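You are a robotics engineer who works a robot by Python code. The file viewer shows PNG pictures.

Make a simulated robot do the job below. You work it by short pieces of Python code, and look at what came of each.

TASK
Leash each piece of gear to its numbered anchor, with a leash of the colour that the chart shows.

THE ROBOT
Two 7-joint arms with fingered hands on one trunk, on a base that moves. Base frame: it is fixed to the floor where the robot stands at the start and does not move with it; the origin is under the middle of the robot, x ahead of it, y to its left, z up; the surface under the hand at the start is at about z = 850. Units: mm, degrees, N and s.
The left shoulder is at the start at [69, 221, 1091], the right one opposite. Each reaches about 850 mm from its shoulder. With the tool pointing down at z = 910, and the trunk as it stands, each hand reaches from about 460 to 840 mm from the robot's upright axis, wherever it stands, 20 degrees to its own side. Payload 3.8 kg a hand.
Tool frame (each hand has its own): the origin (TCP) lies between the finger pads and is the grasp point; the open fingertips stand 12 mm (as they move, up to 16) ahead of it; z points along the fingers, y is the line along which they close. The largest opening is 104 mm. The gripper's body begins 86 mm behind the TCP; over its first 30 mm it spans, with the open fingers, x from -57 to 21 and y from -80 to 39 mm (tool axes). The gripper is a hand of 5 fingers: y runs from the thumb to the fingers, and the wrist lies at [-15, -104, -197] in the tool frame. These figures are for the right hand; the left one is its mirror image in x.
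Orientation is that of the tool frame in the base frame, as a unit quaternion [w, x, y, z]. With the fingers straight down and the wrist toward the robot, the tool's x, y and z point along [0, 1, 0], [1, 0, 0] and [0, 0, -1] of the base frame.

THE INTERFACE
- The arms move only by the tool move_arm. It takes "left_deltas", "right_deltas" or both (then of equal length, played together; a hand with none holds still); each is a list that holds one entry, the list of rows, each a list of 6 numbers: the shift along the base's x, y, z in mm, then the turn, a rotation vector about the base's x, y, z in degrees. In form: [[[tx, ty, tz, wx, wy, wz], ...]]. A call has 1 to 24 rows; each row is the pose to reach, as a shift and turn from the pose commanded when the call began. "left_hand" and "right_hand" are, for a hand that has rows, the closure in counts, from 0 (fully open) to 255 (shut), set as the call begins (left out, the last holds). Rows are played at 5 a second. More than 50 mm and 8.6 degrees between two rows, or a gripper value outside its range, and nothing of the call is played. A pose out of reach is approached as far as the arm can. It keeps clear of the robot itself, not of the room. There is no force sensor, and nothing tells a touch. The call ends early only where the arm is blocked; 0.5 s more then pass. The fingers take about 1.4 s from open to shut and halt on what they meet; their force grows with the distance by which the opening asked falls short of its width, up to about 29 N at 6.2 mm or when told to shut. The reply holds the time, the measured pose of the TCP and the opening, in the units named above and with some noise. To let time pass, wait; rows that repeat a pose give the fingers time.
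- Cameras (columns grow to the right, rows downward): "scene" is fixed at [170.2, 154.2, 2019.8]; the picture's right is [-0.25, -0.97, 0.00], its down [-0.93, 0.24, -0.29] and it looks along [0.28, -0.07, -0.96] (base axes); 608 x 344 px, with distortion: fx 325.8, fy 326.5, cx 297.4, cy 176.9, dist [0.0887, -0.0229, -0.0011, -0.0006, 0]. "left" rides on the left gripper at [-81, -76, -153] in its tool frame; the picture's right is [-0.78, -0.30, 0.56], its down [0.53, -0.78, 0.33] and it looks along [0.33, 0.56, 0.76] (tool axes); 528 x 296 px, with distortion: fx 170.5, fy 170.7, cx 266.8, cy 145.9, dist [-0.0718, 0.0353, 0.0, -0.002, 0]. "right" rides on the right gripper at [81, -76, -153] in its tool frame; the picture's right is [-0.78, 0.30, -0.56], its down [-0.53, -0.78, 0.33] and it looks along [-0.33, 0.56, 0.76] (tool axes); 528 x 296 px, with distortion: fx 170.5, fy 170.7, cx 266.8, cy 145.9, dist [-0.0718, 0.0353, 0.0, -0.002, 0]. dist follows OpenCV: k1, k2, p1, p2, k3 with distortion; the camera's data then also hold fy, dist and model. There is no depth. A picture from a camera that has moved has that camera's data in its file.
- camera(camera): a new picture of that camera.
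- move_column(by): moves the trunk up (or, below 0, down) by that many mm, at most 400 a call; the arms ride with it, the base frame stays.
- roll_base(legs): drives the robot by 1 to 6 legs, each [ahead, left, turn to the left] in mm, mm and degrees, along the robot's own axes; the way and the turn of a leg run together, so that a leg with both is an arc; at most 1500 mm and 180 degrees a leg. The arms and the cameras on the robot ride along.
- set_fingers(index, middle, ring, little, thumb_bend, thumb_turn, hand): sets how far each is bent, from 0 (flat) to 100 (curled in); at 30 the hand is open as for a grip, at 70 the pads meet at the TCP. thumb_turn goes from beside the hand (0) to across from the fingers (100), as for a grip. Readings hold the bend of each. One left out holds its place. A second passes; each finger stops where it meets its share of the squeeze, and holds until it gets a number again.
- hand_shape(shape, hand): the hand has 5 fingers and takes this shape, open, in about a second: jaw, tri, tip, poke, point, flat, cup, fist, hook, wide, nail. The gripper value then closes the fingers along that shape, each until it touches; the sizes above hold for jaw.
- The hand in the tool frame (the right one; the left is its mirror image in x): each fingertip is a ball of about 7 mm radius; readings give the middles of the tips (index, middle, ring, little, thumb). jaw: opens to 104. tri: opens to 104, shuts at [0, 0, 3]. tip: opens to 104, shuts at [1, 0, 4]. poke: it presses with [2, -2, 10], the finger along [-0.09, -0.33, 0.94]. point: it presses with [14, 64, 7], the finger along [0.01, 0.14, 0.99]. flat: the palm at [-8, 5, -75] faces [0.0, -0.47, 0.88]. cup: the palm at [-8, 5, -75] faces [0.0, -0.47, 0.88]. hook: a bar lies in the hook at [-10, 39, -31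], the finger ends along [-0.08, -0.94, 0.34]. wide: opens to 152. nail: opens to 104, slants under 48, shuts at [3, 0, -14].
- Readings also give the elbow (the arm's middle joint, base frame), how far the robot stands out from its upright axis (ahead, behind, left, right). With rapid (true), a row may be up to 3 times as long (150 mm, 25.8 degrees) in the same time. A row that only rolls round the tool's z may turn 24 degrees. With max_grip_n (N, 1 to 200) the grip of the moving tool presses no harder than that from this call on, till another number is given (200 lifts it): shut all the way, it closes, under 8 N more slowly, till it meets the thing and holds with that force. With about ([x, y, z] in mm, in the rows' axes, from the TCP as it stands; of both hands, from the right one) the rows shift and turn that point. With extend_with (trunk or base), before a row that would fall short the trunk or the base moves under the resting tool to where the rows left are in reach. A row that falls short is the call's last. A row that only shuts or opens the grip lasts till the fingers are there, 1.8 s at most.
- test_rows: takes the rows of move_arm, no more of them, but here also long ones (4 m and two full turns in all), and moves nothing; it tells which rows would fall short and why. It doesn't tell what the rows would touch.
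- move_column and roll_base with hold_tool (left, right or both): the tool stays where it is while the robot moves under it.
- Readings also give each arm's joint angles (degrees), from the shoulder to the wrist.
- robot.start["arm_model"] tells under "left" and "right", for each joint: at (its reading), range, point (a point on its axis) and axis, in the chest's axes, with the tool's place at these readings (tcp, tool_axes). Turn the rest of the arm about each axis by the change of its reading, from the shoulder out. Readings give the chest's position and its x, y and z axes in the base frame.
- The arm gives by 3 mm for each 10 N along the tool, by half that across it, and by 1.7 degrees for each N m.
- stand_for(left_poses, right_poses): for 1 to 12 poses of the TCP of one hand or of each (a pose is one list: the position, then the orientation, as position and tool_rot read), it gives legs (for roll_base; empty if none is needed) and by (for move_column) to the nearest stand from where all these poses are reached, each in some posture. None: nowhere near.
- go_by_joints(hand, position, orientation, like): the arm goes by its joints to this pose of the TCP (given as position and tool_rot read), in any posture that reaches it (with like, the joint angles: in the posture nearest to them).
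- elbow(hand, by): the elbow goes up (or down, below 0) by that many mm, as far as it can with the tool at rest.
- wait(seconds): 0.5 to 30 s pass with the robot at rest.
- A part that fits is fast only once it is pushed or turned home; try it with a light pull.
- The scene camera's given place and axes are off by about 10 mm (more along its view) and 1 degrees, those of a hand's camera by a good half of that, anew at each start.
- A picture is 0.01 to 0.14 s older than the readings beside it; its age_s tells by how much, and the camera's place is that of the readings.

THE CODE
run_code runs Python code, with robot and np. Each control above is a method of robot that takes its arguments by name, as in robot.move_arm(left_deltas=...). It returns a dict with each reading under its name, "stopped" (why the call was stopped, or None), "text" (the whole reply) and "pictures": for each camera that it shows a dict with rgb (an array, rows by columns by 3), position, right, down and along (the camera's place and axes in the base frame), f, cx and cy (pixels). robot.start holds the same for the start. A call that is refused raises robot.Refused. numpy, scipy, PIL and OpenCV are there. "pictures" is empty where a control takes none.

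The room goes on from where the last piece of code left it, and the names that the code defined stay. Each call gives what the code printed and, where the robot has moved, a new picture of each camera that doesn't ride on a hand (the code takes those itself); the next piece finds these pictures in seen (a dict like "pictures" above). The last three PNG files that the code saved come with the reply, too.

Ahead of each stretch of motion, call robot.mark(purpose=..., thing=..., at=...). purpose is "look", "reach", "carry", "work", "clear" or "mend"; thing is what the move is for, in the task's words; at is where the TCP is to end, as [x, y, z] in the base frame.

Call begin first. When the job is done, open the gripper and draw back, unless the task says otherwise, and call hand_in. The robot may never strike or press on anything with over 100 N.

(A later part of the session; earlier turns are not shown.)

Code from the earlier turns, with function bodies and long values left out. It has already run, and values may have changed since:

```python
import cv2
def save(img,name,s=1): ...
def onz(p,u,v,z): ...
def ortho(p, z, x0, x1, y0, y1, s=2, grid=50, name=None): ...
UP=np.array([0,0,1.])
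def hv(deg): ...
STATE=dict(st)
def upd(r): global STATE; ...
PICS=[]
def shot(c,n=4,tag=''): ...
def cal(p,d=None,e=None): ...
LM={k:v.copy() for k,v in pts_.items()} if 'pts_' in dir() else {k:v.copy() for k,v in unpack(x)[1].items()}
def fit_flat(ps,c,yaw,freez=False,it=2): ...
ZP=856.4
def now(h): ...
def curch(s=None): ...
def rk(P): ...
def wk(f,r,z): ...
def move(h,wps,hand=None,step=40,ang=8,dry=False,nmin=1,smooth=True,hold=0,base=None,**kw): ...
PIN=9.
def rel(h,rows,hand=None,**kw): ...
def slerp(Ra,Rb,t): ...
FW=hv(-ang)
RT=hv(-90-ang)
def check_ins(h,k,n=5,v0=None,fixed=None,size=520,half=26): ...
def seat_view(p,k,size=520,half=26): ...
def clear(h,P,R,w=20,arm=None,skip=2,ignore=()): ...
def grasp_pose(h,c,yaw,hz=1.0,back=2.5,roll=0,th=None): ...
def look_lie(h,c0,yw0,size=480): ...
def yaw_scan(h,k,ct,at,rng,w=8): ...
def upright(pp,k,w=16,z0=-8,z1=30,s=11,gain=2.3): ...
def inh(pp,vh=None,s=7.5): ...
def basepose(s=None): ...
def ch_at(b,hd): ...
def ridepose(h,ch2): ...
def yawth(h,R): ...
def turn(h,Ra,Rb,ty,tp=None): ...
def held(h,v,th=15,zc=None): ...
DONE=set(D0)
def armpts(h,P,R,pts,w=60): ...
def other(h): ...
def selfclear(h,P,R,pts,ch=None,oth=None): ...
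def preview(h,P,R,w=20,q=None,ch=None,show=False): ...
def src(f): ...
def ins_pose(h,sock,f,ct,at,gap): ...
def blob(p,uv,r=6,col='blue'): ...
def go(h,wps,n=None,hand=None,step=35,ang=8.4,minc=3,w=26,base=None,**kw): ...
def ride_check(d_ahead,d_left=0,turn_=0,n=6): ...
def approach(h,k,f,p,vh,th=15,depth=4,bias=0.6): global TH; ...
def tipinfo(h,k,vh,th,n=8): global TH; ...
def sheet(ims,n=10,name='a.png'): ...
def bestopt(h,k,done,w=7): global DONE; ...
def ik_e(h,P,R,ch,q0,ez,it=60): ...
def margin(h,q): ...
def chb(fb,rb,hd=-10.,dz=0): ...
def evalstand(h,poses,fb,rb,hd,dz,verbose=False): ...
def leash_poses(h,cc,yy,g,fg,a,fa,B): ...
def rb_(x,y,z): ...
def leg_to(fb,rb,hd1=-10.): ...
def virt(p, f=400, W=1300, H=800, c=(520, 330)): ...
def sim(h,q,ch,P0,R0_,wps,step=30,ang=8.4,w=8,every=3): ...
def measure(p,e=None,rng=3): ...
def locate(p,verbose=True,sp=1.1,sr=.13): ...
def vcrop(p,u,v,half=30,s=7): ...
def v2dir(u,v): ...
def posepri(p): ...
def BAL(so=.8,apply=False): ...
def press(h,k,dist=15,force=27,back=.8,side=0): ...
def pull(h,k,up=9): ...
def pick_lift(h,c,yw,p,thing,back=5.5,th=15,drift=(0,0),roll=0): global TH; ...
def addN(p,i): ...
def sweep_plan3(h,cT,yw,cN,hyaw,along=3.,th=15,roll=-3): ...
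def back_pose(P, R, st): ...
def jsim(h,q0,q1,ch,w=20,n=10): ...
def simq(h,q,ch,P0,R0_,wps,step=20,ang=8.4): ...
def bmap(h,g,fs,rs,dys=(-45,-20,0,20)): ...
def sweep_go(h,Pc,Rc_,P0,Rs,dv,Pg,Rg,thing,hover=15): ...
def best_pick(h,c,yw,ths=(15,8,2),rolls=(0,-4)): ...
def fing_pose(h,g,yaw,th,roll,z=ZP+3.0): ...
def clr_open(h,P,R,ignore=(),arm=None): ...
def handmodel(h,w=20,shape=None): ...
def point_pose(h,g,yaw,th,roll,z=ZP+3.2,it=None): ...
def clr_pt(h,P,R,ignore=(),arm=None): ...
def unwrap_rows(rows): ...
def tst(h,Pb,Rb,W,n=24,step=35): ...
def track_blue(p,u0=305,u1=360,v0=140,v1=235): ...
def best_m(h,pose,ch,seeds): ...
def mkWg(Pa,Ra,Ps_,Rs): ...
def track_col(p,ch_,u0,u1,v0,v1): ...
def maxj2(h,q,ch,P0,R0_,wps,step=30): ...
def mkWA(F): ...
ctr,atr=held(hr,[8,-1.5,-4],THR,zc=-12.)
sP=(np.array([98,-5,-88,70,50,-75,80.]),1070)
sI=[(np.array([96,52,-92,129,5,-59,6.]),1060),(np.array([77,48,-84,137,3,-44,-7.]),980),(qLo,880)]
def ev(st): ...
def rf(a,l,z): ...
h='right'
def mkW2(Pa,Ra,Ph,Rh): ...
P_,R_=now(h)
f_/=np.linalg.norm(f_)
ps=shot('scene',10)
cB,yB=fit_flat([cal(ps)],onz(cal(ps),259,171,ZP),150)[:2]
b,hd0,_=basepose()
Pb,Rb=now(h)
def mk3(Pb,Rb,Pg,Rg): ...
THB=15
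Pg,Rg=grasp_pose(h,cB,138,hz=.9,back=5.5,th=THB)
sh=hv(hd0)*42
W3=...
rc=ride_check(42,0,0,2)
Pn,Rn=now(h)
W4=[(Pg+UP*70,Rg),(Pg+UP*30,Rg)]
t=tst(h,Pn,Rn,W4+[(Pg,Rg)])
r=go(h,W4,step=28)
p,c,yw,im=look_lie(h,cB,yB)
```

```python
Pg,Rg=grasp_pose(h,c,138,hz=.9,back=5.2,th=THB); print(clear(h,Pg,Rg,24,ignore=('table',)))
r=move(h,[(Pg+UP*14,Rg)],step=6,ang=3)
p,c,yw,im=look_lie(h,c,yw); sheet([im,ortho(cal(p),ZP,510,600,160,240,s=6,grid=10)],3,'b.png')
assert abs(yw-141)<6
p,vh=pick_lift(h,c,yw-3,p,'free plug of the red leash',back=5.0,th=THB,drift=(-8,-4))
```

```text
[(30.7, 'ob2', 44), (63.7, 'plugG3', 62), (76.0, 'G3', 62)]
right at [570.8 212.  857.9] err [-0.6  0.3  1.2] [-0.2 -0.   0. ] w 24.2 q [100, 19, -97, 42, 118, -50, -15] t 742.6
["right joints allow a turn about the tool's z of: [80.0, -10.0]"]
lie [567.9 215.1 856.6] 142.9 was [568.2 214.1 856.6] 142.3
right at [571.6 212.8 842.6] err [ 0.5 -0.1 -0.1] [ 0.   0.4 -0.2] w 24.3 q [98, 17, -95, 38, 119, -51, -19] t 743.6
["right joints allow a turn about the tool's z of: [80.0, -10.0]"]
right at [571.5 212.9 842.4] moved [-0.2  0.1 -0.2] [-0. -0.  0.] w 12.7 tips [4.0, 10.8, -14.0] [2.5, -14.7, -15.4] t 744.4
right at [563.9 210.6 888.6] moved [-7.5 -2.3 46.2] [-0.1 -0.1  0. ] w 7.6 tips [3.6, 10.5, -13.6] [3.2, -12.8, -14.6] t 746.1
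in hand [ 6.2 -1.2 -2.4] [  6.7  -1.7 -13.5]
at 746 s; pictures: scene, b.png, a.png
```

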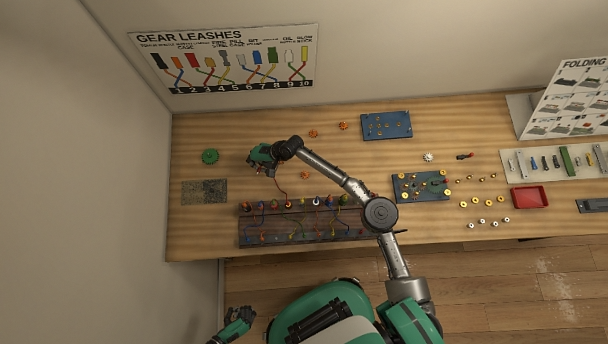

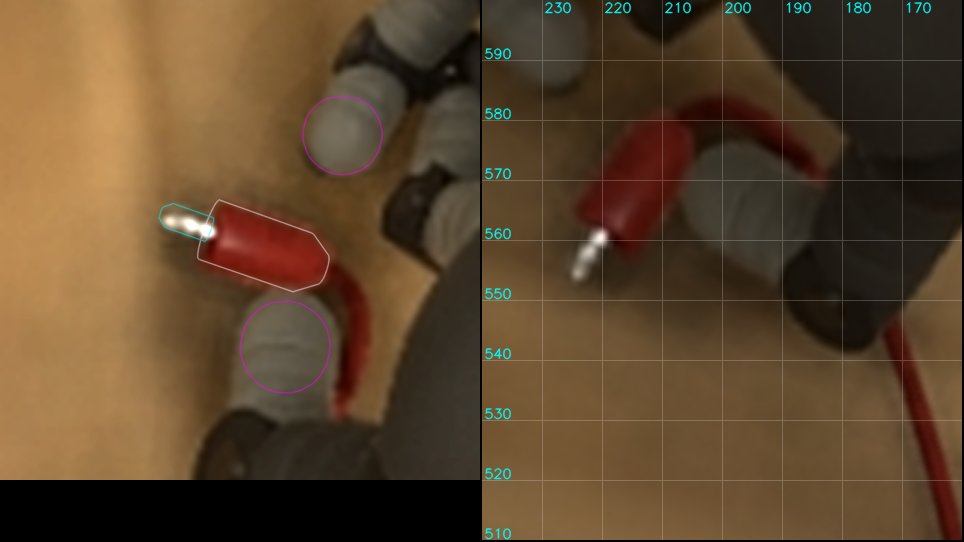

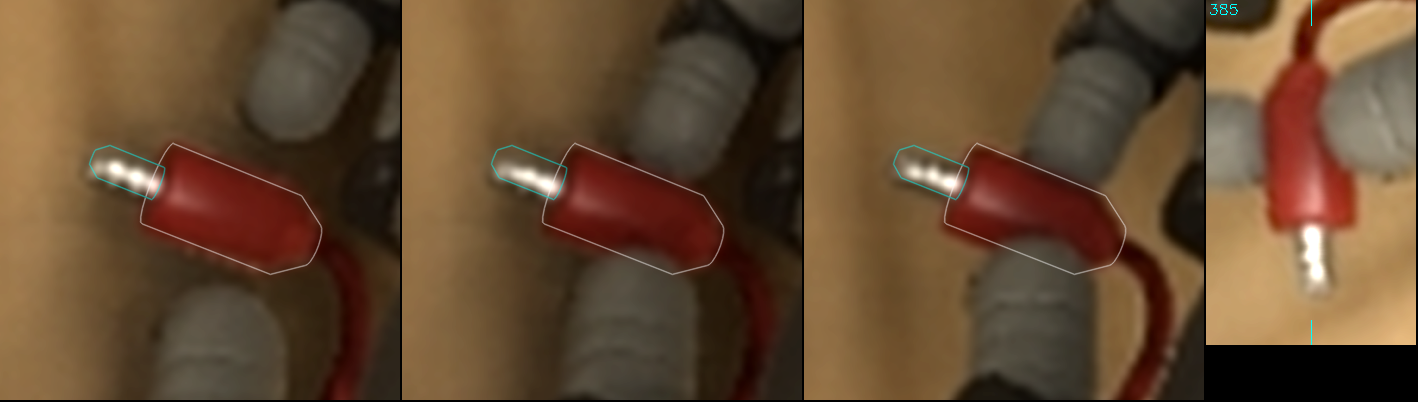

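```python
vh=np.array([6.4,-1.6,-4.5]); ct,at=held(h,vh,THB)
P_,R_=now(h); q0_=np.array(STATE['right_joint angles']); ch=curch()
print(yaw_scan(h,'A3',ct,at,(-22,-19,-16,-13,-10,-7),w=5))
def mkWA(F):
  Ph,Rh=ins_pose(h,LM['A3'],F,ct,at,PIN+36)
  return [(wk(122,72,940),turn(h,R_,Rh,.08,.05)),(wk(104,108,1000),turn(h,R_,Rh,.3,.18)),(wk(76,134,1048),turn(h,R_,Rh,.6,.4)),(wk(20,142,1068),turn(h,R_,Rh,.85,.65)),
     (wk(-45,134,1052),turn(h,R_,Rh,1,.87)),(wk(-94,112,998),Rh),(Ph+UP*18,Rh),(Ph,Rh)]
F=-15; W=mkWA(F); Ph,Rh=W[-1]; We=W+[(Ph-UP*50,Rh)]
_=sim(h,q0_,ch,P_,R_,We,step=22,every=2); print(tst(h,P_,R_,We))
```

```text
[(-22, [(2.0, 'plugA2'), (6.1, 'plugA4')]), (-19, [(2.1, 'plugA2'), (5.2, 'plugA4')]), (-16, [(2.2, 'plugA2'), (4.4, 'plugA4')]), (-13, [(2.6, 'plugA2'), (3.8, 'plugA4')]), (-10, [(3.4, 'plugA2'), (3.4, 'plugA4')]), (-7, [(2.5, 'plugA4'), (4.4, 'plugA2')])]
0 [557. 202. 907.] [103.  25. -92.  53. 111. -55.  -9.] 0.0 el [-86. 420.] 1098 [(57.7, 'ob2', 38), (63.4, 'table', 15)] 322
2 [544. 185. 943.] [105.  30. -87.  62. 103. -59.  -4.] 0.0 el [-85. 449.] 1107 [(83.2, 'ob2', 32), (88.9, 'G3', 15)] 322
4 [529. 167. 979.] [107.  35. -84.  72.  96. -63.  -2.] 0.0 el [-86. 474.] 1119 [(94.6, 'plugG3', 15), (99.0, 'G3', 15)] 322
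6 [ 512.  150. 1013.] [110.  40. -82.  83.  89. -66.  -1.] 0.0 el [-91. 499.] 1131 [(103.2, 'plugG5', 15), (106.6, 'plugG3', 14)] 322
8 [ 488.  137. 1045.] [113.  45. -82.  96.  79. -68.   0.] 0.0 el [-97. 524.] 1141 [(105.7, 'plugG5', 15), (117.0, 'plugG3', 2)] 322
10 [ 451.  136. 1061.] [115.  49. -82. 113.  65. -70.   6.] 0.0 el [-104.  545.] 1144 [(103.4, 'plugG5', 15), (114.1, 'plugG3', 2)] 322
12 [ 412.  143. 1063.] [114.  50. -83. 127.  49. -74.  11.] 0.0 el [-105.  550.] 1141 [(101.4, 'plugG5', 15), (110.0, 'plugG3', 2)] 322
14 [ 373.  156. 1051.] [112.  47. -88. 138.  32. -82.  16.] 0.0 el [-99. 534.] 1133 [(102.5, 'plugG5', 15), (107.5, 'plugG3', 2)] 278
16 [ 347.  172. 1024.] [108.  40. -94. 141.  17. -91.  20.] 0.0 el [-89. 498.] 1117 [(103.1, 'plugG3', 2), (104.9, 'plugG5', 15)] 234
18 [328. 189. 992.] [ 103.   32. -100.  140.    3.  -98.   21.] 0.0 el [-84. 459.] 1091 [(73.1, 'plugA4', 15), (83.3, 'plugA2', 6)] 199
20 [327. 202. 952.] [  95.   30. -102.  136.   -5.  -98.   21.] 0.0 el [-87. 446.] 1054 [(36.0, 'plugA4', 15), (42.7, 'plugA2', 5)] 166
22 [327. 203. 910.] [  86.   30. -103.  133.  -15.  -96.   20.] 0.0 el [-96. 451.] 1012 [(5.0, 'plugA4', 15), (9.9, 'plugA2', 6)] 139
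23 [327. 203. 889.] [  81.   30. -103.  131.  -20.  -95.   19.] 0.0 el [-103.  457.] 990 [(-2.8, 'rail', 15), (0.3, 'plugA2', 27)] 128
every row is in reach
at 746 s; pictures: scene
```

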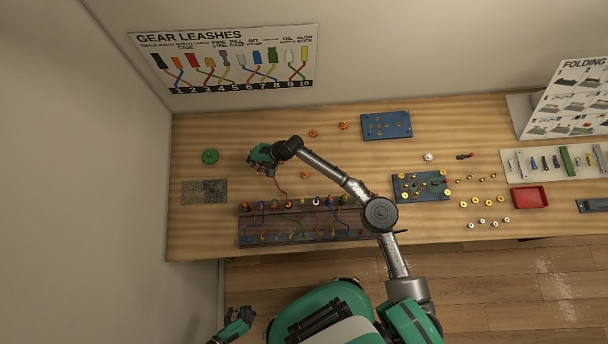

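```python
F=-12; Ph,Rh=ins_pose(h,LM['A3'],F,ct,at,PIN+36); Rm=ins_pose(h,LM['A3'],-22,ct,at,PIN+36)[1]
W=[(wk(122,72,940),turn(h,R_,Rm,.08,.05)),(wk(104,108,1000),turn(h,R_,Rm,.3,.18)),(wk(76,134,1048),turn(h,R_,Rm,.6,.4)),(wk(20,140,1066),turn(h,R_,Rm,.85,.65)),
     (wk(-45,128,1048),turn(h,R_,Rm,1,.87)),(wk(-90,106,996),slerp(Rm,Rh,[.3])[0]),(Ph+UP*18+FW*2,slerp(Rm,Rh,[.85])[0]),(Ph,Rh)]
We=W+[(Ph-UP*50,Rh)]; print(simq(h,q0_,ch,P_,R_,We)); t=tst(h,P_,R_,We); print(t); assert t.startswith('every')
robot.mark(purpose='carry',thing='red leash plug to anchor 3',at=Ph.round(0).tolist())
r=go(h,W,step=22,ang=7.5,w=7); print(r['stopped'])
TH=THB
p,c_,a_,v_,im=check_ins(h,'A3',v0=vh,size=500,half=34)
sheet([im,cv2.resize(p['rgb'],None,fx=1.7,fy=1.7,interpolation=cv2.INTER_CUBIC),inh(p)],3,'d.png')
```

```text
([91, 30, -111, 132, -15, -93, 26], 7, 638, 0, 1031)
every row is in reach
preview 21 (24.1, 'plugA4', 15) 20 0.0 [ 100.   30. -109.  136.   -5.  -95.   26.]
right at [326.6 202.1 938.3] err [-0.7 -2.1 -0.6] [0.  0.1 0.6] w 7.1 q [131, 14, -131, 136, 12, -92, 56] elbow [248.7, -75.0, 1216.2] t 750.7
None
locate ['G1', 'N1', 'G2', 'N2', 'G3', 'N3', 'N4', 'G5'] rms 0.38 shift [0.4 0.5 0.3] prior [ 0.4  0.4 -0.8] cam shift [ 0.26  1.13  0.49  0.17  0.1  -0.1 ]
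A3 fit [ 5.9 -1.7 -2.2] tip-sock: depth 1.4 left -0.6 up 36.6 lean depth 0.8 left 2.1
at 751 s; pictures: scene, d.png
```

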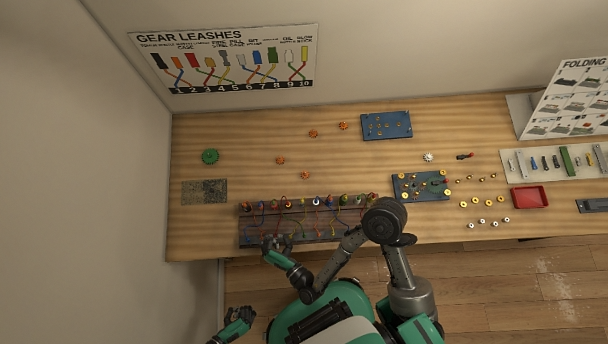

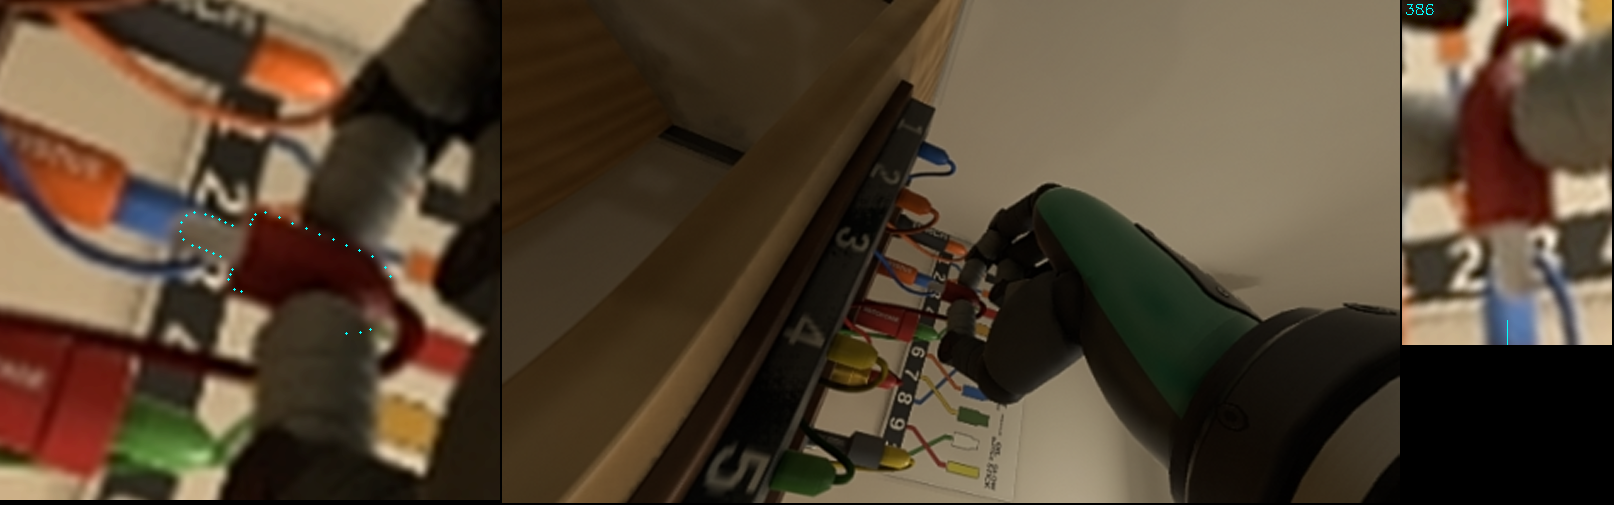

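```python
vh=np.array([6.1,-1.65,-3.2]); ct,at=held(h,vh,THB); print(ct)
P_,R_,q=p['loc']; los=(LM['A3']-q['position'])*[1,1,0]; los/=np.linalg.norm(los)
Pi,Ri=ins_pose(h,LM['A3']-los*.2,F,ct,at,PIN+5)
Pn,Rn=now(h); t=tst(h,Pn,Rn,[(Pi,Ri),(Pi-UP*24,Ri)],step=10); print(t); assert t.startswith('every')
r=move(h,[(Pi+UP*14,Ri),(Pi,Ri)],step=10,ang=3,base=(P_,R_))
p,v_,los,lat=tipinfo(h,'A3',vh,THB)
sheet([inh(PICS[-2]),inh(p),upright(p,'A3',w=16,z0=-8,z1=34,s=16,gain=2.2),upright(p,'A3',w=64,z0=-20,z1=55,s=6,gain=2)],10)
```

```text
[  6.301  -1.856 -12.988]
every row is in reach
right at [326.9 203.7 906.8] err [ 0.1 -0.5 -0.7] [-0.2  0.1 -0. ] w 7.1 q [122, 14, -131, 133, 7, -95, 53] t 752.6
["right joints allow a turn about the tool's z of: [30.0, -170.0]"]
locate ['N1', 'N2', 'N3', 'N4', 'G5'] rms 0.15 shift [-0.   2.1  1. ] prior [-0.4  0.7  0.1] cam shift [-0.03  2.15  0.85  0.04 -0.06 -0.09]
loc [327.1 204.  907.6] depth -0.6 left -0.9 up 4.5
cam [327.1 202.  906.6] depth -1.0 left -2.9 up 3.5
read [327.2 202.9 907.2] depth -0.7 left -2.1 up 4.1
fk [325.7 203.2 906.3] depth -2.1 left -1.4 up 3.2
fit [ 6.2 -1.6 -5.6] held [  6.5  -2.  -13.2] tips [3.4, 10.0, -13.1] [1.6, -13.1, -16.3] los [0.97 0.23 0.  ] cam [151. 168. 868.]
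at 753 s; pictures: scene, a.png
```

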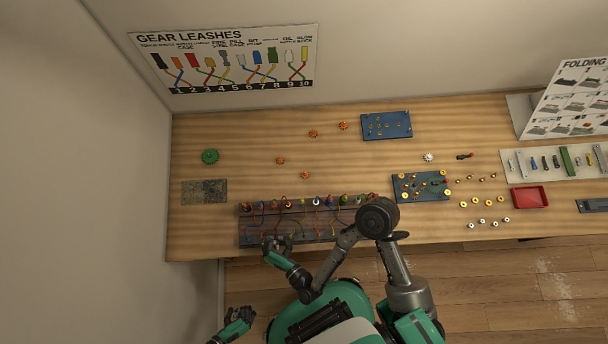

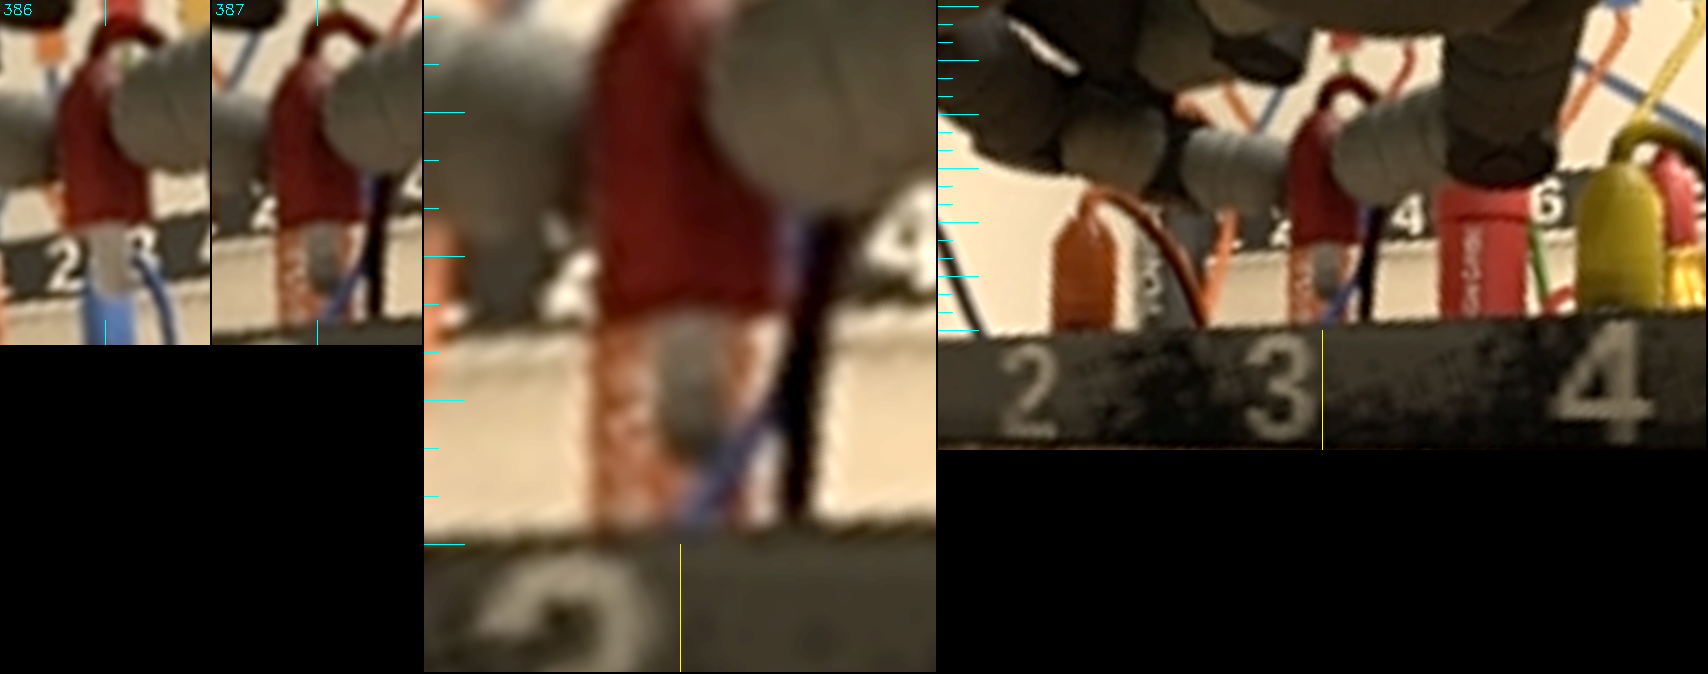

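```python
sheet([upright(p,k,w=14,z0=-6,z1=30,s=16,gain=2.2) for k in ('A2','A3','A4')])
```

```text
at 753 s; pictures: a.png
```

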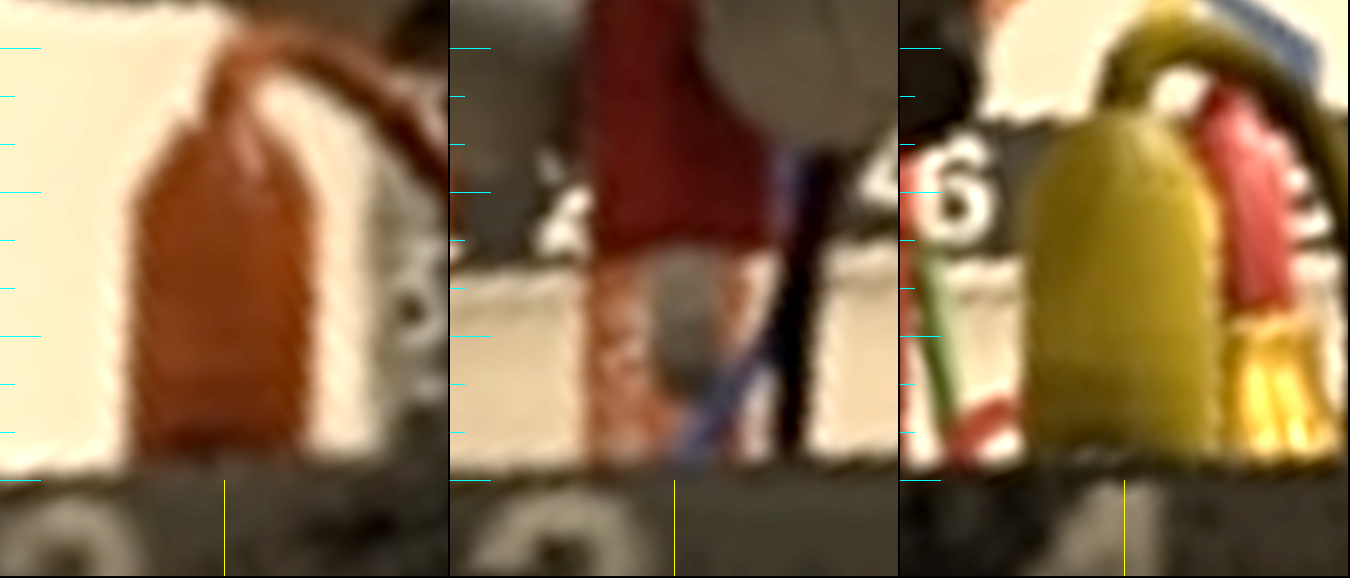

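```python
robot.mark(purpose='work',thing='leash plug into anchor 3',at=[327,205,890])
s_=los*.6+lat*.85
r=rel(h,[s_-UP*2.3,s_-UP*4.4,s_-UP*6.6,s_-UP*8.6],max_grip_n=13)
p=shot(h,8); print(locate(p)[0].round(1))
sheet([inh(PICS[-2]),inh(p),upright(p,'A3',w=16,z0=-8,z1=34,s=16,gain=2.4)],10)
```

```text
right at [326.6 205.8 899.9] moved [-0.5  3.9 -6.7] [ 0.1 -0.   0.1] w 5.9 tips [4.5, 8.1, -14.0] [2.0, -12.7, -15.6] t 754.1
locate ['N1', 'N2', 'N3', 'N4', 'G5'] rms 0.13 shift [0.4 0.  0.2] prior [ 0.2  0.1 -1. ] cam shift [ 0.42  0.28  0.03  0.1  -0.04 -0.07]
[327.1 205.9 900.1]
at 754 s; pictures: scene, a.png
```

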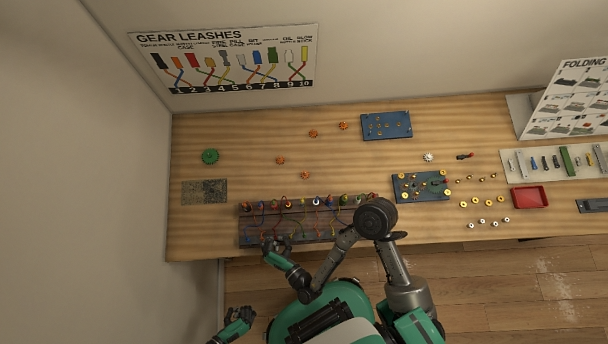

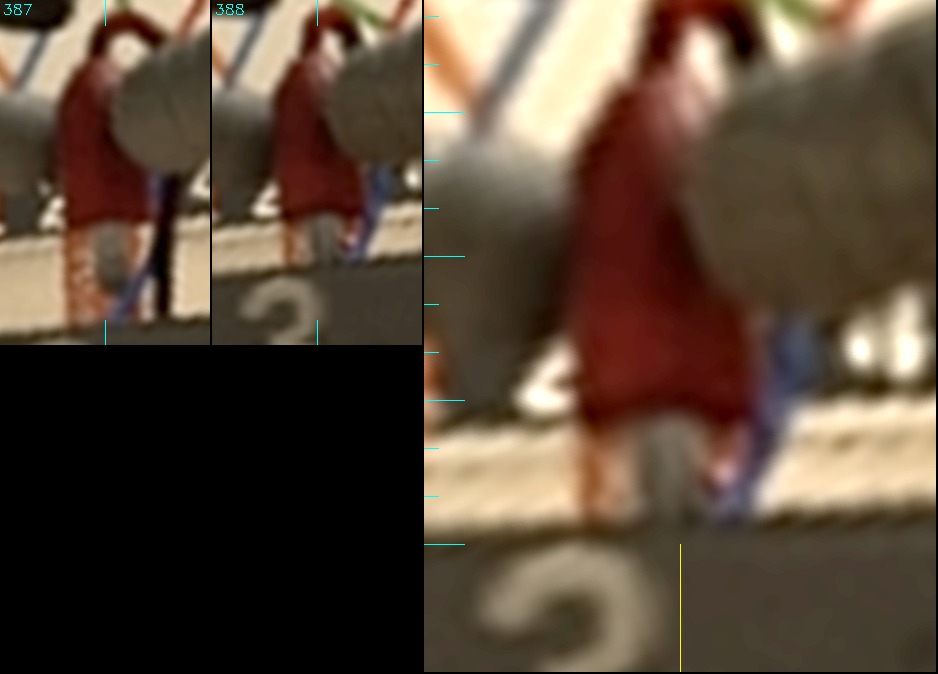

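```python
s_=-lat*.7
r=rel(h,[s_*.4,s_*.8-UP*2.2,s_-UP*4.4,s_-UP*6.5],max_grip_n=28)
p=shot(h,8); print(locate(p)[0].round(1))
sheet([inh(PICS[-2]),inh(p),upright(p,'A3',w=16,z0=-8,z1=34,s=16,gain=2.4)],10)
```

```text
right at [326.9 204.1 896.4] moved [ 0.2 -1.7 -3.5] [ 0.3 -0.1 -0. ] w 5.1 tips [4.5, 8.1, -14.0] [0.0, -11.5, -15.8] t 755.4
locate ['N1', 'N2', 'N3', 'G4', 'N4', 'G5'] rms 0.26 shift [ 0.5  1.8 -0.2] prior [ 0.5  1.5 -0.9] cam shift [ 0.47  2.01 -0.31  0.08 -0.02 -0.07]
[327.4 205.9 896.2]
at 755 s; pictures: scene, a.png
```

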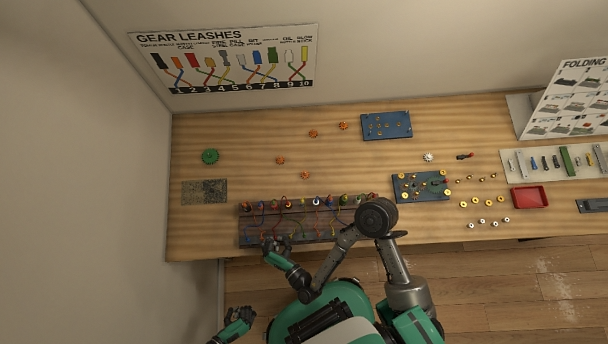

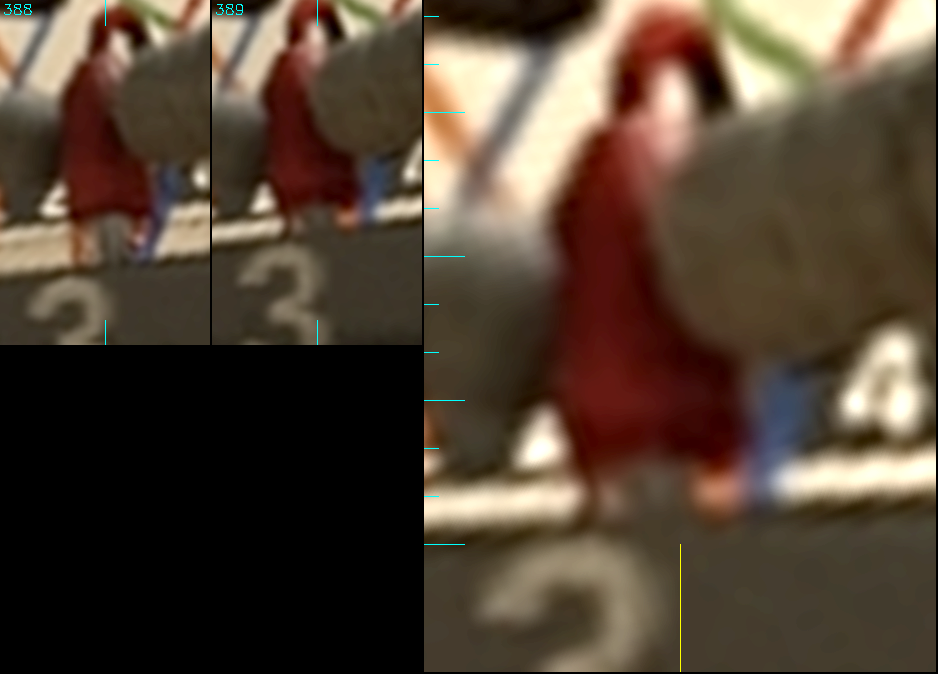

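```python
print(h, los, lat)
st=now(h) if 'now' in globals() else None
print(st)
robot.mark(purpose='work', thing='red leash plug into anchor 3', at=[float(x) for x in (np.array(st[0])-UP*7)])
s_=-lat*1.2
rel(h,[s_*.6-UP*1.5,s_-UP*4,s_-UP*6.5,s_-UP*8.5],max_grip_n=29)
p=shot(h,8); locate(p); sheet([inh(p),upright(p,'A3',w=16,z0=-8,z1=34,s=16,gain=2.4)])
print(now(h))
```

```text
right [0.974 0.226 0.   ] [-0.226  0.974  0.   ]
(array([326.869, 204.102, 896.397]), array([[-0.241,  0.208,  0.948],
       [ 0.111,  0.976, -0.186],
       [-0.964,  0.06 , -0.258]]))
right at [327.  204.2 890. ] moved [ 0.2  0.1 -6.4] [ 0.1 -0.2 -0. ] w 5.2 tips [4.5, 8.1, -14.0] [0.0, -11.5, -15.8] t 756.4
locate ['N1', 'N2', 'N3', 'G4', 'N4', 'G5'] rms 0.18 shift [-0.   0.6  0.8] prior [ 0.2  0.8 -1.1] cam shift [-0.05  1.09  0.55  0.16 -0.05 -0.16]
(array([327.043, 204.18 , 890.024]), array([[-0.237,  0.209,  0.949],
       [ 0.112,  0.976, -0.187],
       [-0.965,  0.062, -0.255]]))
at 757 s; pictures: scene, a.png
```

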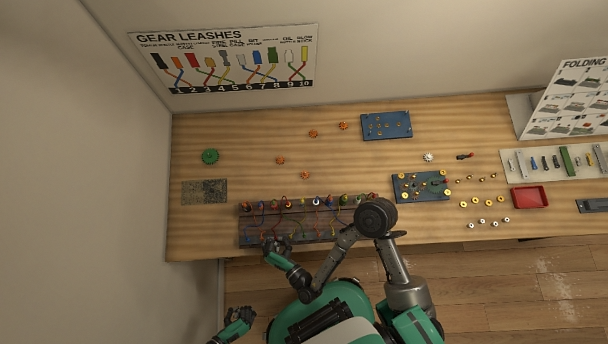

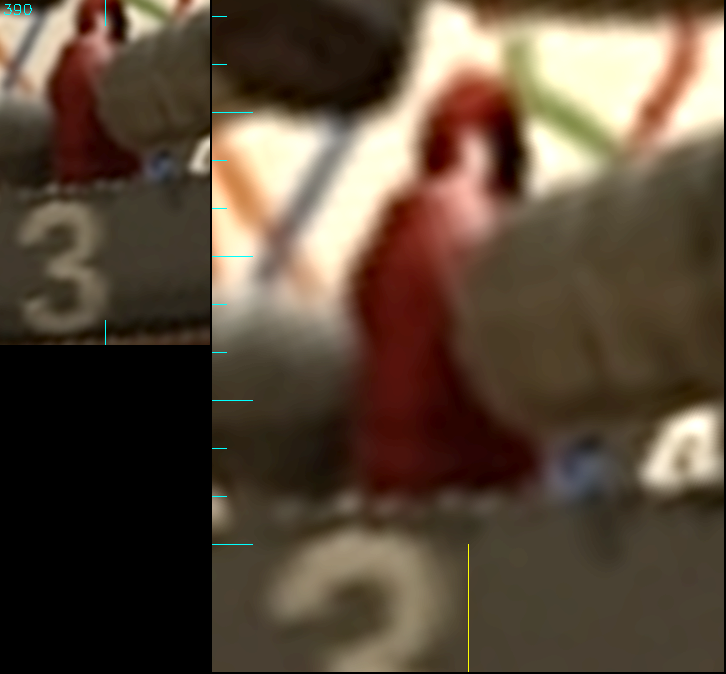

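```python
robot.mark(purpose='work', thing='red leash plug in anchor 3: light pull', at=[float(x) for x in (np.array(now(h)[0])+UP*3)])
rel(h,[-UP*1.2,-UP*1.2,UP*2.5,UP*6,UP*9])
p=shot(h,8); locate(p); sheet([inh(p),upright(p,'A3',w=16,z0=-8,z1=34,s=16,gain=2.4)])
print(now(h))
```

```text
right at [326.5 201.9 893.4] moved [-0.5 -2.2  3.4] [-0.5  0.3  0.1] w 5.2 tips [4.5, 8.1, -14.0] [3.1, -11.4, -16.6] t 758.1
locate ['N1', 'N2', 'N3', 'N4', 'G5'] rms 0.28 shift [ 0.5  1.4 -0.5] prior [ 0.5  1.4 -1. ] cam shift [ 0.45  2.03 -0.67  0.19 -0.01 -0.13]
(array([326.547, 201.933, 893.399]), array([[-0.243,  0.208,  0.947],
       [ 0.104,  0.977, -0.188],
       [-0.964,  0.053, -0.259]]))
at 758 s; pictures: scene, a.png
```

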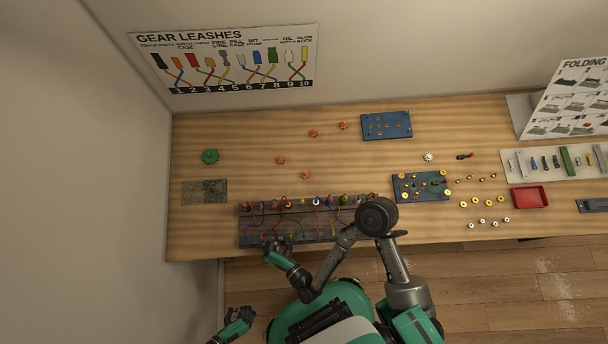

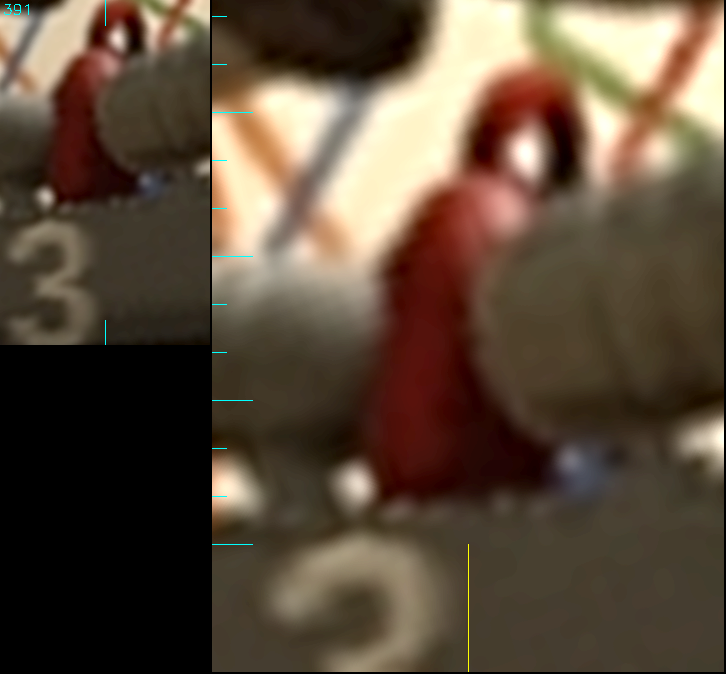

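```python
DONE.add('A3')
P,R=now(h)
f_=R[:,2].copy(); f_[2]=0; f_/=np.linalg.norm(f_)
print(f_, rk(P))
import inspect
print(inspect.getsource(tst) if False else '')
wps=[-UP*1.5,-UP*1.5,-UP*1.3-f_*1,-UP*.5-f_*3,UP*4-f_*8,UP*19-f_*14,UP*42-f_*16]
rows=[[float(x) for x in w]+[0,0,0] for w in wps]
t=robot.test_rows(right_deltas=[rows]); print(t['text'][:400])
```

```text
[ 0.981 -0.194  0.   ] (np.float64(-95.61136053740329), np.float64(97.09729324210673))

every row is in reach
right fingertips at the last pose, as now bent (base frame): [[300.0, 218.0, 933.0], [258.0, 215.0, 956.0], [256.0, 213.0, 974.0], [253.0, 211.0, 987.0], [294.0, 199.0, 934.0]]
at 758 s; pictures: scene
```

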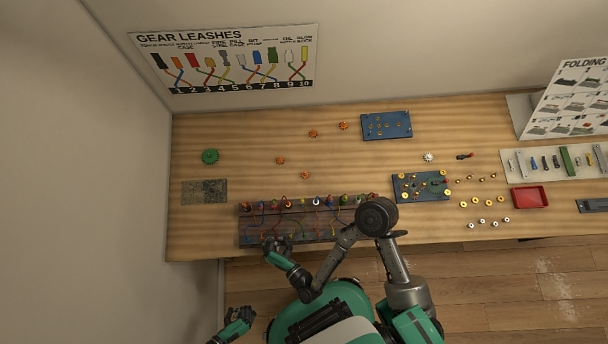

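```python
robot.mark(purpose='clear', thing='red leash plug in anchor 3', at=[float(x) for x in (P+UP*42-f_*16)])
rel(h,wps,hand=int(round(255*(1-13.5/104))))
p=shot(h,8); locate(p)
sheet([upright(p,k,w=16,z0=-8,z1=34,s=8,gain=2.4) for k in ['A1','A2','A3','A4','A5']])
save(p['rgb'],'b.png') if False else None
print(now(h))
import inspect
```

```text
right at [311.6 206.3 934.2] moved [-15.    4.4  40.8] [ 0.  0. -0.] w 13.5 tips [3.4, 14.4, -14.0] [2.8, -14.1, -15.1] t 760.0
locate ['G1', 'N1', 'G2', 'N2', 'G3', 'N3', 'G4', 'N4', 'G5', 'N5'] rms 0.47 shift [2.1 1.5 0.2] prior [ 1.3  1.2 -0.4] cam shift [ 1.99  1.85  0.17  0.12  0.03 -0.11]
(array([311.565, 206.317, 934.236]), array([[-0.243,  0.208,  0.947],
       [ 0.104,  0.977, -0.188],
       [-0.964,  0.053, -0.259]]))
at 760 s; pictures: scene, a.png
```

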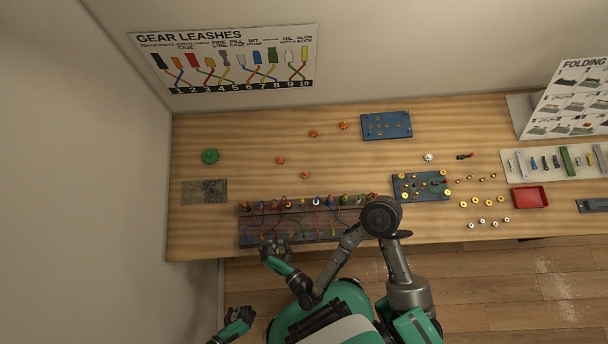

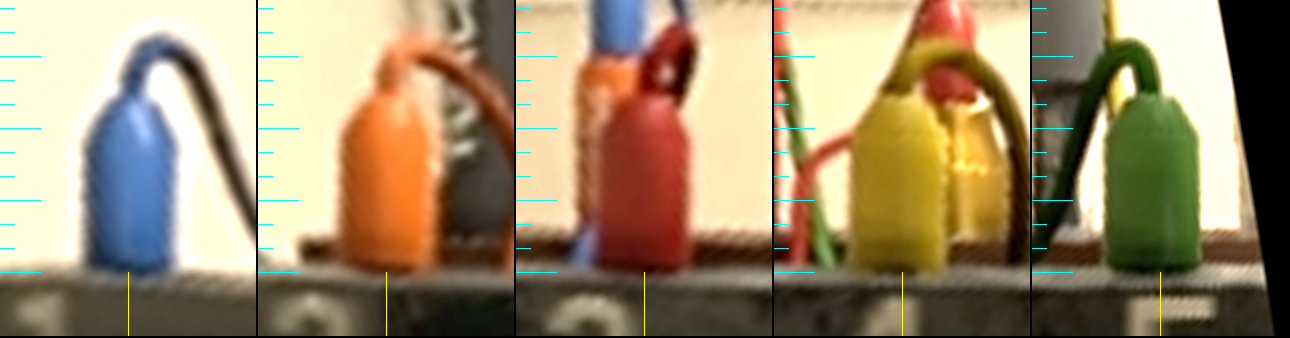

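```python
import cv2
from PIL import Image
im=cv2.resize(p['rgb'],None,fx=2.4,fy=2.4,interpolation=cv2.INTER_CUBIC)
Image.fromarray(im).save('b.png')
print(ride_check(-150))
print(rk(np.zeros(3)))
print({k:(v if not isinstance(v,(dict,np.ndarray)) else '..') for k,v in STATE.items() if k not in('text',)} if isinstance(STATE,dict) else STATE)
```

```text
[[(37.5, 'plugA3', 0), (86.9, 'side', 57)], [(56.8, 'plugA3', 0), (97.7, 'side', 57)], [(78.0, 'plugA4', 13), (108.5, 'side', 57)], [(92.5, 'table', 15), (119.2, 'side', 57)], [(106.9, 'table', 15), (130.0, 'side', 57)], [(123.6, 'table', 15), (140.7, 'side', 57)]]
(np.float64(-380.3343687746009), np.float64(354.6675032619977))
{'stopped': None, 'time': 760.0, 'left_position': [136.9, 382.0, 755.0], 'left_tool_rot': [0.052, 0.879, -0.065, 0.469], 'left_grip_width': 14.6, 'left_shape': 'nail', 'left_bend': [73.0, 93.0, 95.0, 96.0, 50.0, 100.0], 'left_fingertips': [[-3.7, 14.7, -13.9], [7.4, -4.4, -48.0], [25.2, -6.7, -55.3], [36.5, -8.6, -61.4], [-2.3, -14.6, -15.3]], 'left_joint angles': [-28.4, 19.9, 23.6, 131.3, 92.0, -75.2, -142.8], 'left_elbow': [-309.5, 395.3, 862.1], 'right_position': [314.0, 207.9, 932.6], 'right_tool_rot': [0.607, 0.1, 0.787, -0.043], 'right_grip_width': 13.5, 'right_shape': 'nail', 'right_bend': [73.0, 94.0, 97.0, 98.0, 50.0, 100.0], 'right_fingertips': [[3.4, 14.4, -14.0], [-7.9, -4.6, -47.8], [-25.7, -7.8, -58.3], [-35.4, -8.9, -63.2], [2.8, -14.1, -15.1]], 'right_joint angles': [123.1, 16.5, -123.9, 137.2, 10.9, -96.7, 47.2], 'right_elbow': [266.9, -84.4, 1177.3], "right joints allow a turn about the tool's z of": [30.0, -170.0], 'trunk travel left (down, up)': [-177.0, 280.0], 'robot x, y, heading': [-138.2, 100.3, 15.1], 'stands out': [474.0, 371.0, 423.0, 358.0], 'chest position': [-108.4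, 107.4, 1098.0], 'chest axes': [[0.9441, 0.2546, -0.2093], [-0.2604, 0.9655, -0.0001], [0.202, 0.0546, 0.9779]], 'pictures': '..'}
at 760 s; pictures: b.png
```

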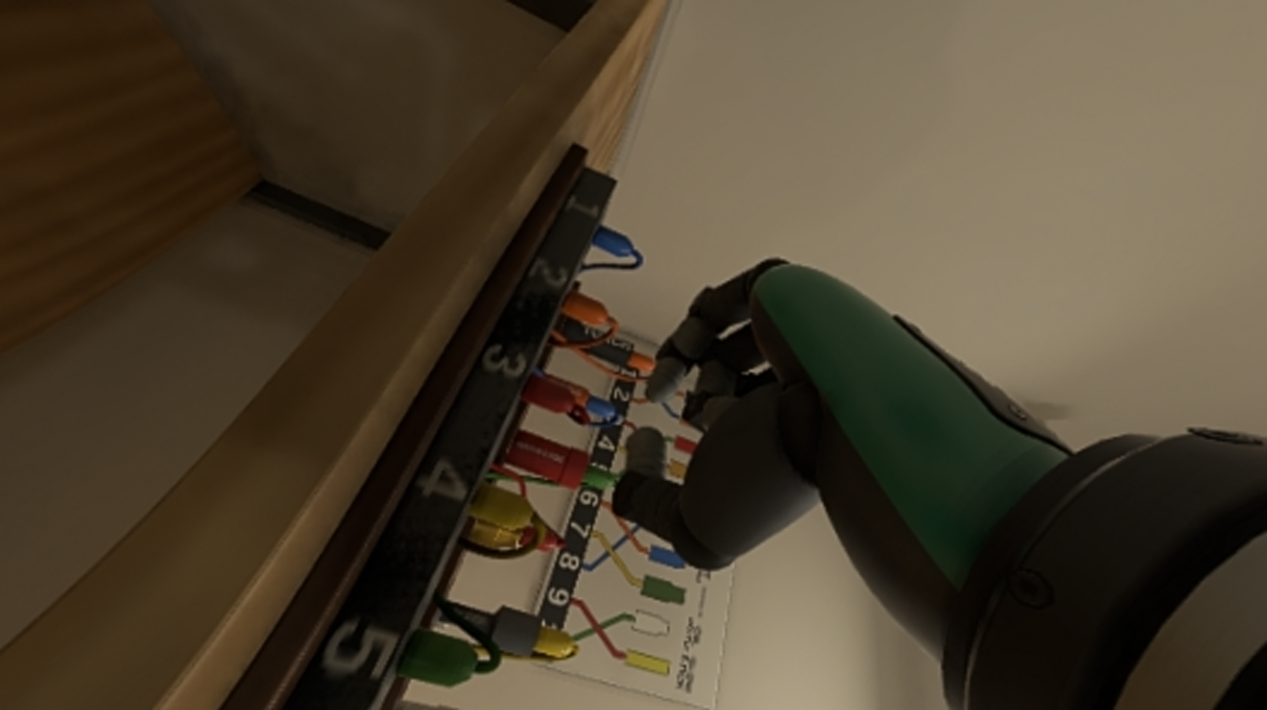

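```python
P,R=now('right'); PL,RL=now('left')
for dz,w in [(0,13.5),(15,30),(35,55),(55,104)]:
    print(dz,w,clear('right',P+UP*dz,R,w=w))
print(clear('left',PL,RL,w=104))
rows=[[0,0,15,0,0,0],[0,0,38,0,0,0],[0,0,55,0,0,0]]
print(robot.test_rows(right_deltas=[rows])['text'][:300])
```

```text
0 13.5 [(24.0, 'plugA4', 15), (30.8, 'plugA3', 2), (31.3, 'plugA2', 3)]
15 30 [(34.8, 'plugA4', 15), (40.4, 'plugA2', 3), (46.7, 'plugA3', 2)]
35 55 [(53.2, 'plugA4', 15), (58.0, 'plugA2', 2), (64.1, 'plugA5', 15)]
55 104 [(72.5, 'plugA5', 15), (75.4, 'plugA4', 14), (80.3, 'plugA2', 2)]
[(77.9, 'side', 57), (154.9, 'table', 39), (182.9, 'board', 39)]
every row is in reach
right fingertips at the last pose, as now bent (base frame): [[302.0, 224.0, 990.0], [268.0, 211.0, 1008.0], [262.0, 207.0, 1027.0], [259.0, 206.0, 1039.0], [295.0, 196.0, 988.0]]
at 760 s; pictures: scene
```

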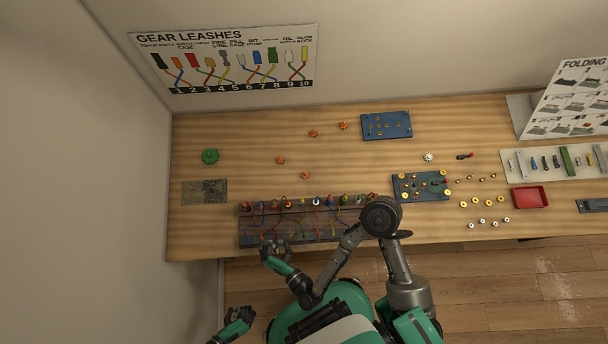

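```python
hd=np.radians(15.1); back=-150*np.array([np.cos(hd),np.sin(hd),0])
robot.mark(purpose='clear', thing='leashed gear rack', at=[float(x) for x in (P+UP*55+back)])
r=robot.move_arm(right_deltas=[rows], left_deltas=[[[0,0,0,0,0,0]]*3], right_hand=0, left_hand=0)
upd(r); print(r['stopped'], r['right_position'], r['right_grip_width'], r['left_grip_width'])
r=robot.roll_base(legs=[[-150,0,0]]); upd(r)
print(r['stopped'], r['robot x, y, heading'], r['right_position'], r['right_grip_width'], r['left_grip_width'])
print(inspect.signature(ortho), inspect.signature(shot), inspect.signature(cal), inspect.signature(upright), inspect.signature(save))
```

```text
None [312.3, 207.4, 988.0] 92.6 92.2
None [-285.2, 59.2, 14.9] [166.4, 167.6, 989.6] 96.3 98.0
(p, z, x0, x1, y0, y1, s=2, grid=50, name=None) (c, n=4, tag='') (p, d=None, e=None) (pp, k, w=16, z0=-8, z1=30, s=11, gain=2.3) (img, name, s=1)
at 763 s; pictures: scene
```

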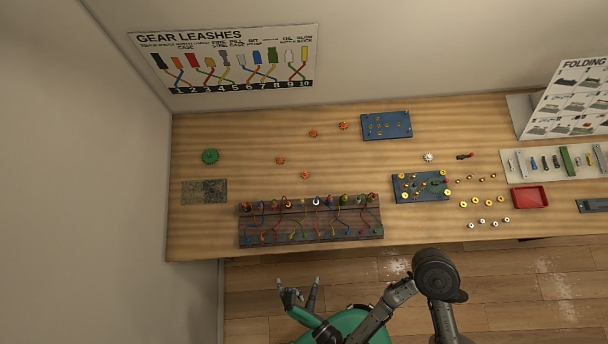

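```python
ps=shot('scene',12)
pr=shot('right',10)
a=np.clip(np.asarray(ps['rgb'],float),0,255)
crop=a[180:260,225:395]
big=cv2.resize(np.clip(255*(crop/255)**0.75*1.1,0,255).astype(np.uint8),None,fx=8,fy=8,interpolation=cv2.INTER_CUBIC)
Image.fromarray(big).save('a.png')
b=np.clip(np.asarray(pr['rgb'],float),0,255)
Image.fromarray(cv2.resize(np.clip(255*(b/255)**0.7*1.15,0,255).astype(np.uint8),None,fx=2.6,fy=2.6,interpolation=cv2.INTER_CUBIC)).save('b.png')
s0=np.asarray(robot.start['pictures']['scene']['rgb']) if 'pictures' in robot.start else np.asarray(robot.start['scene']['rgb'])
both=np.vstack([s0[80:275,150:608],a[80:275,150:608].astype(np.uint8)])
Image.fromarray(cv2.resize(both,None,fx=2.8,fy=2.8,interpolation=cv2.INTER_CUBIC)).save('c.png')
```

```text
at 767 s; pictures: a.png, b.png, c.png
```

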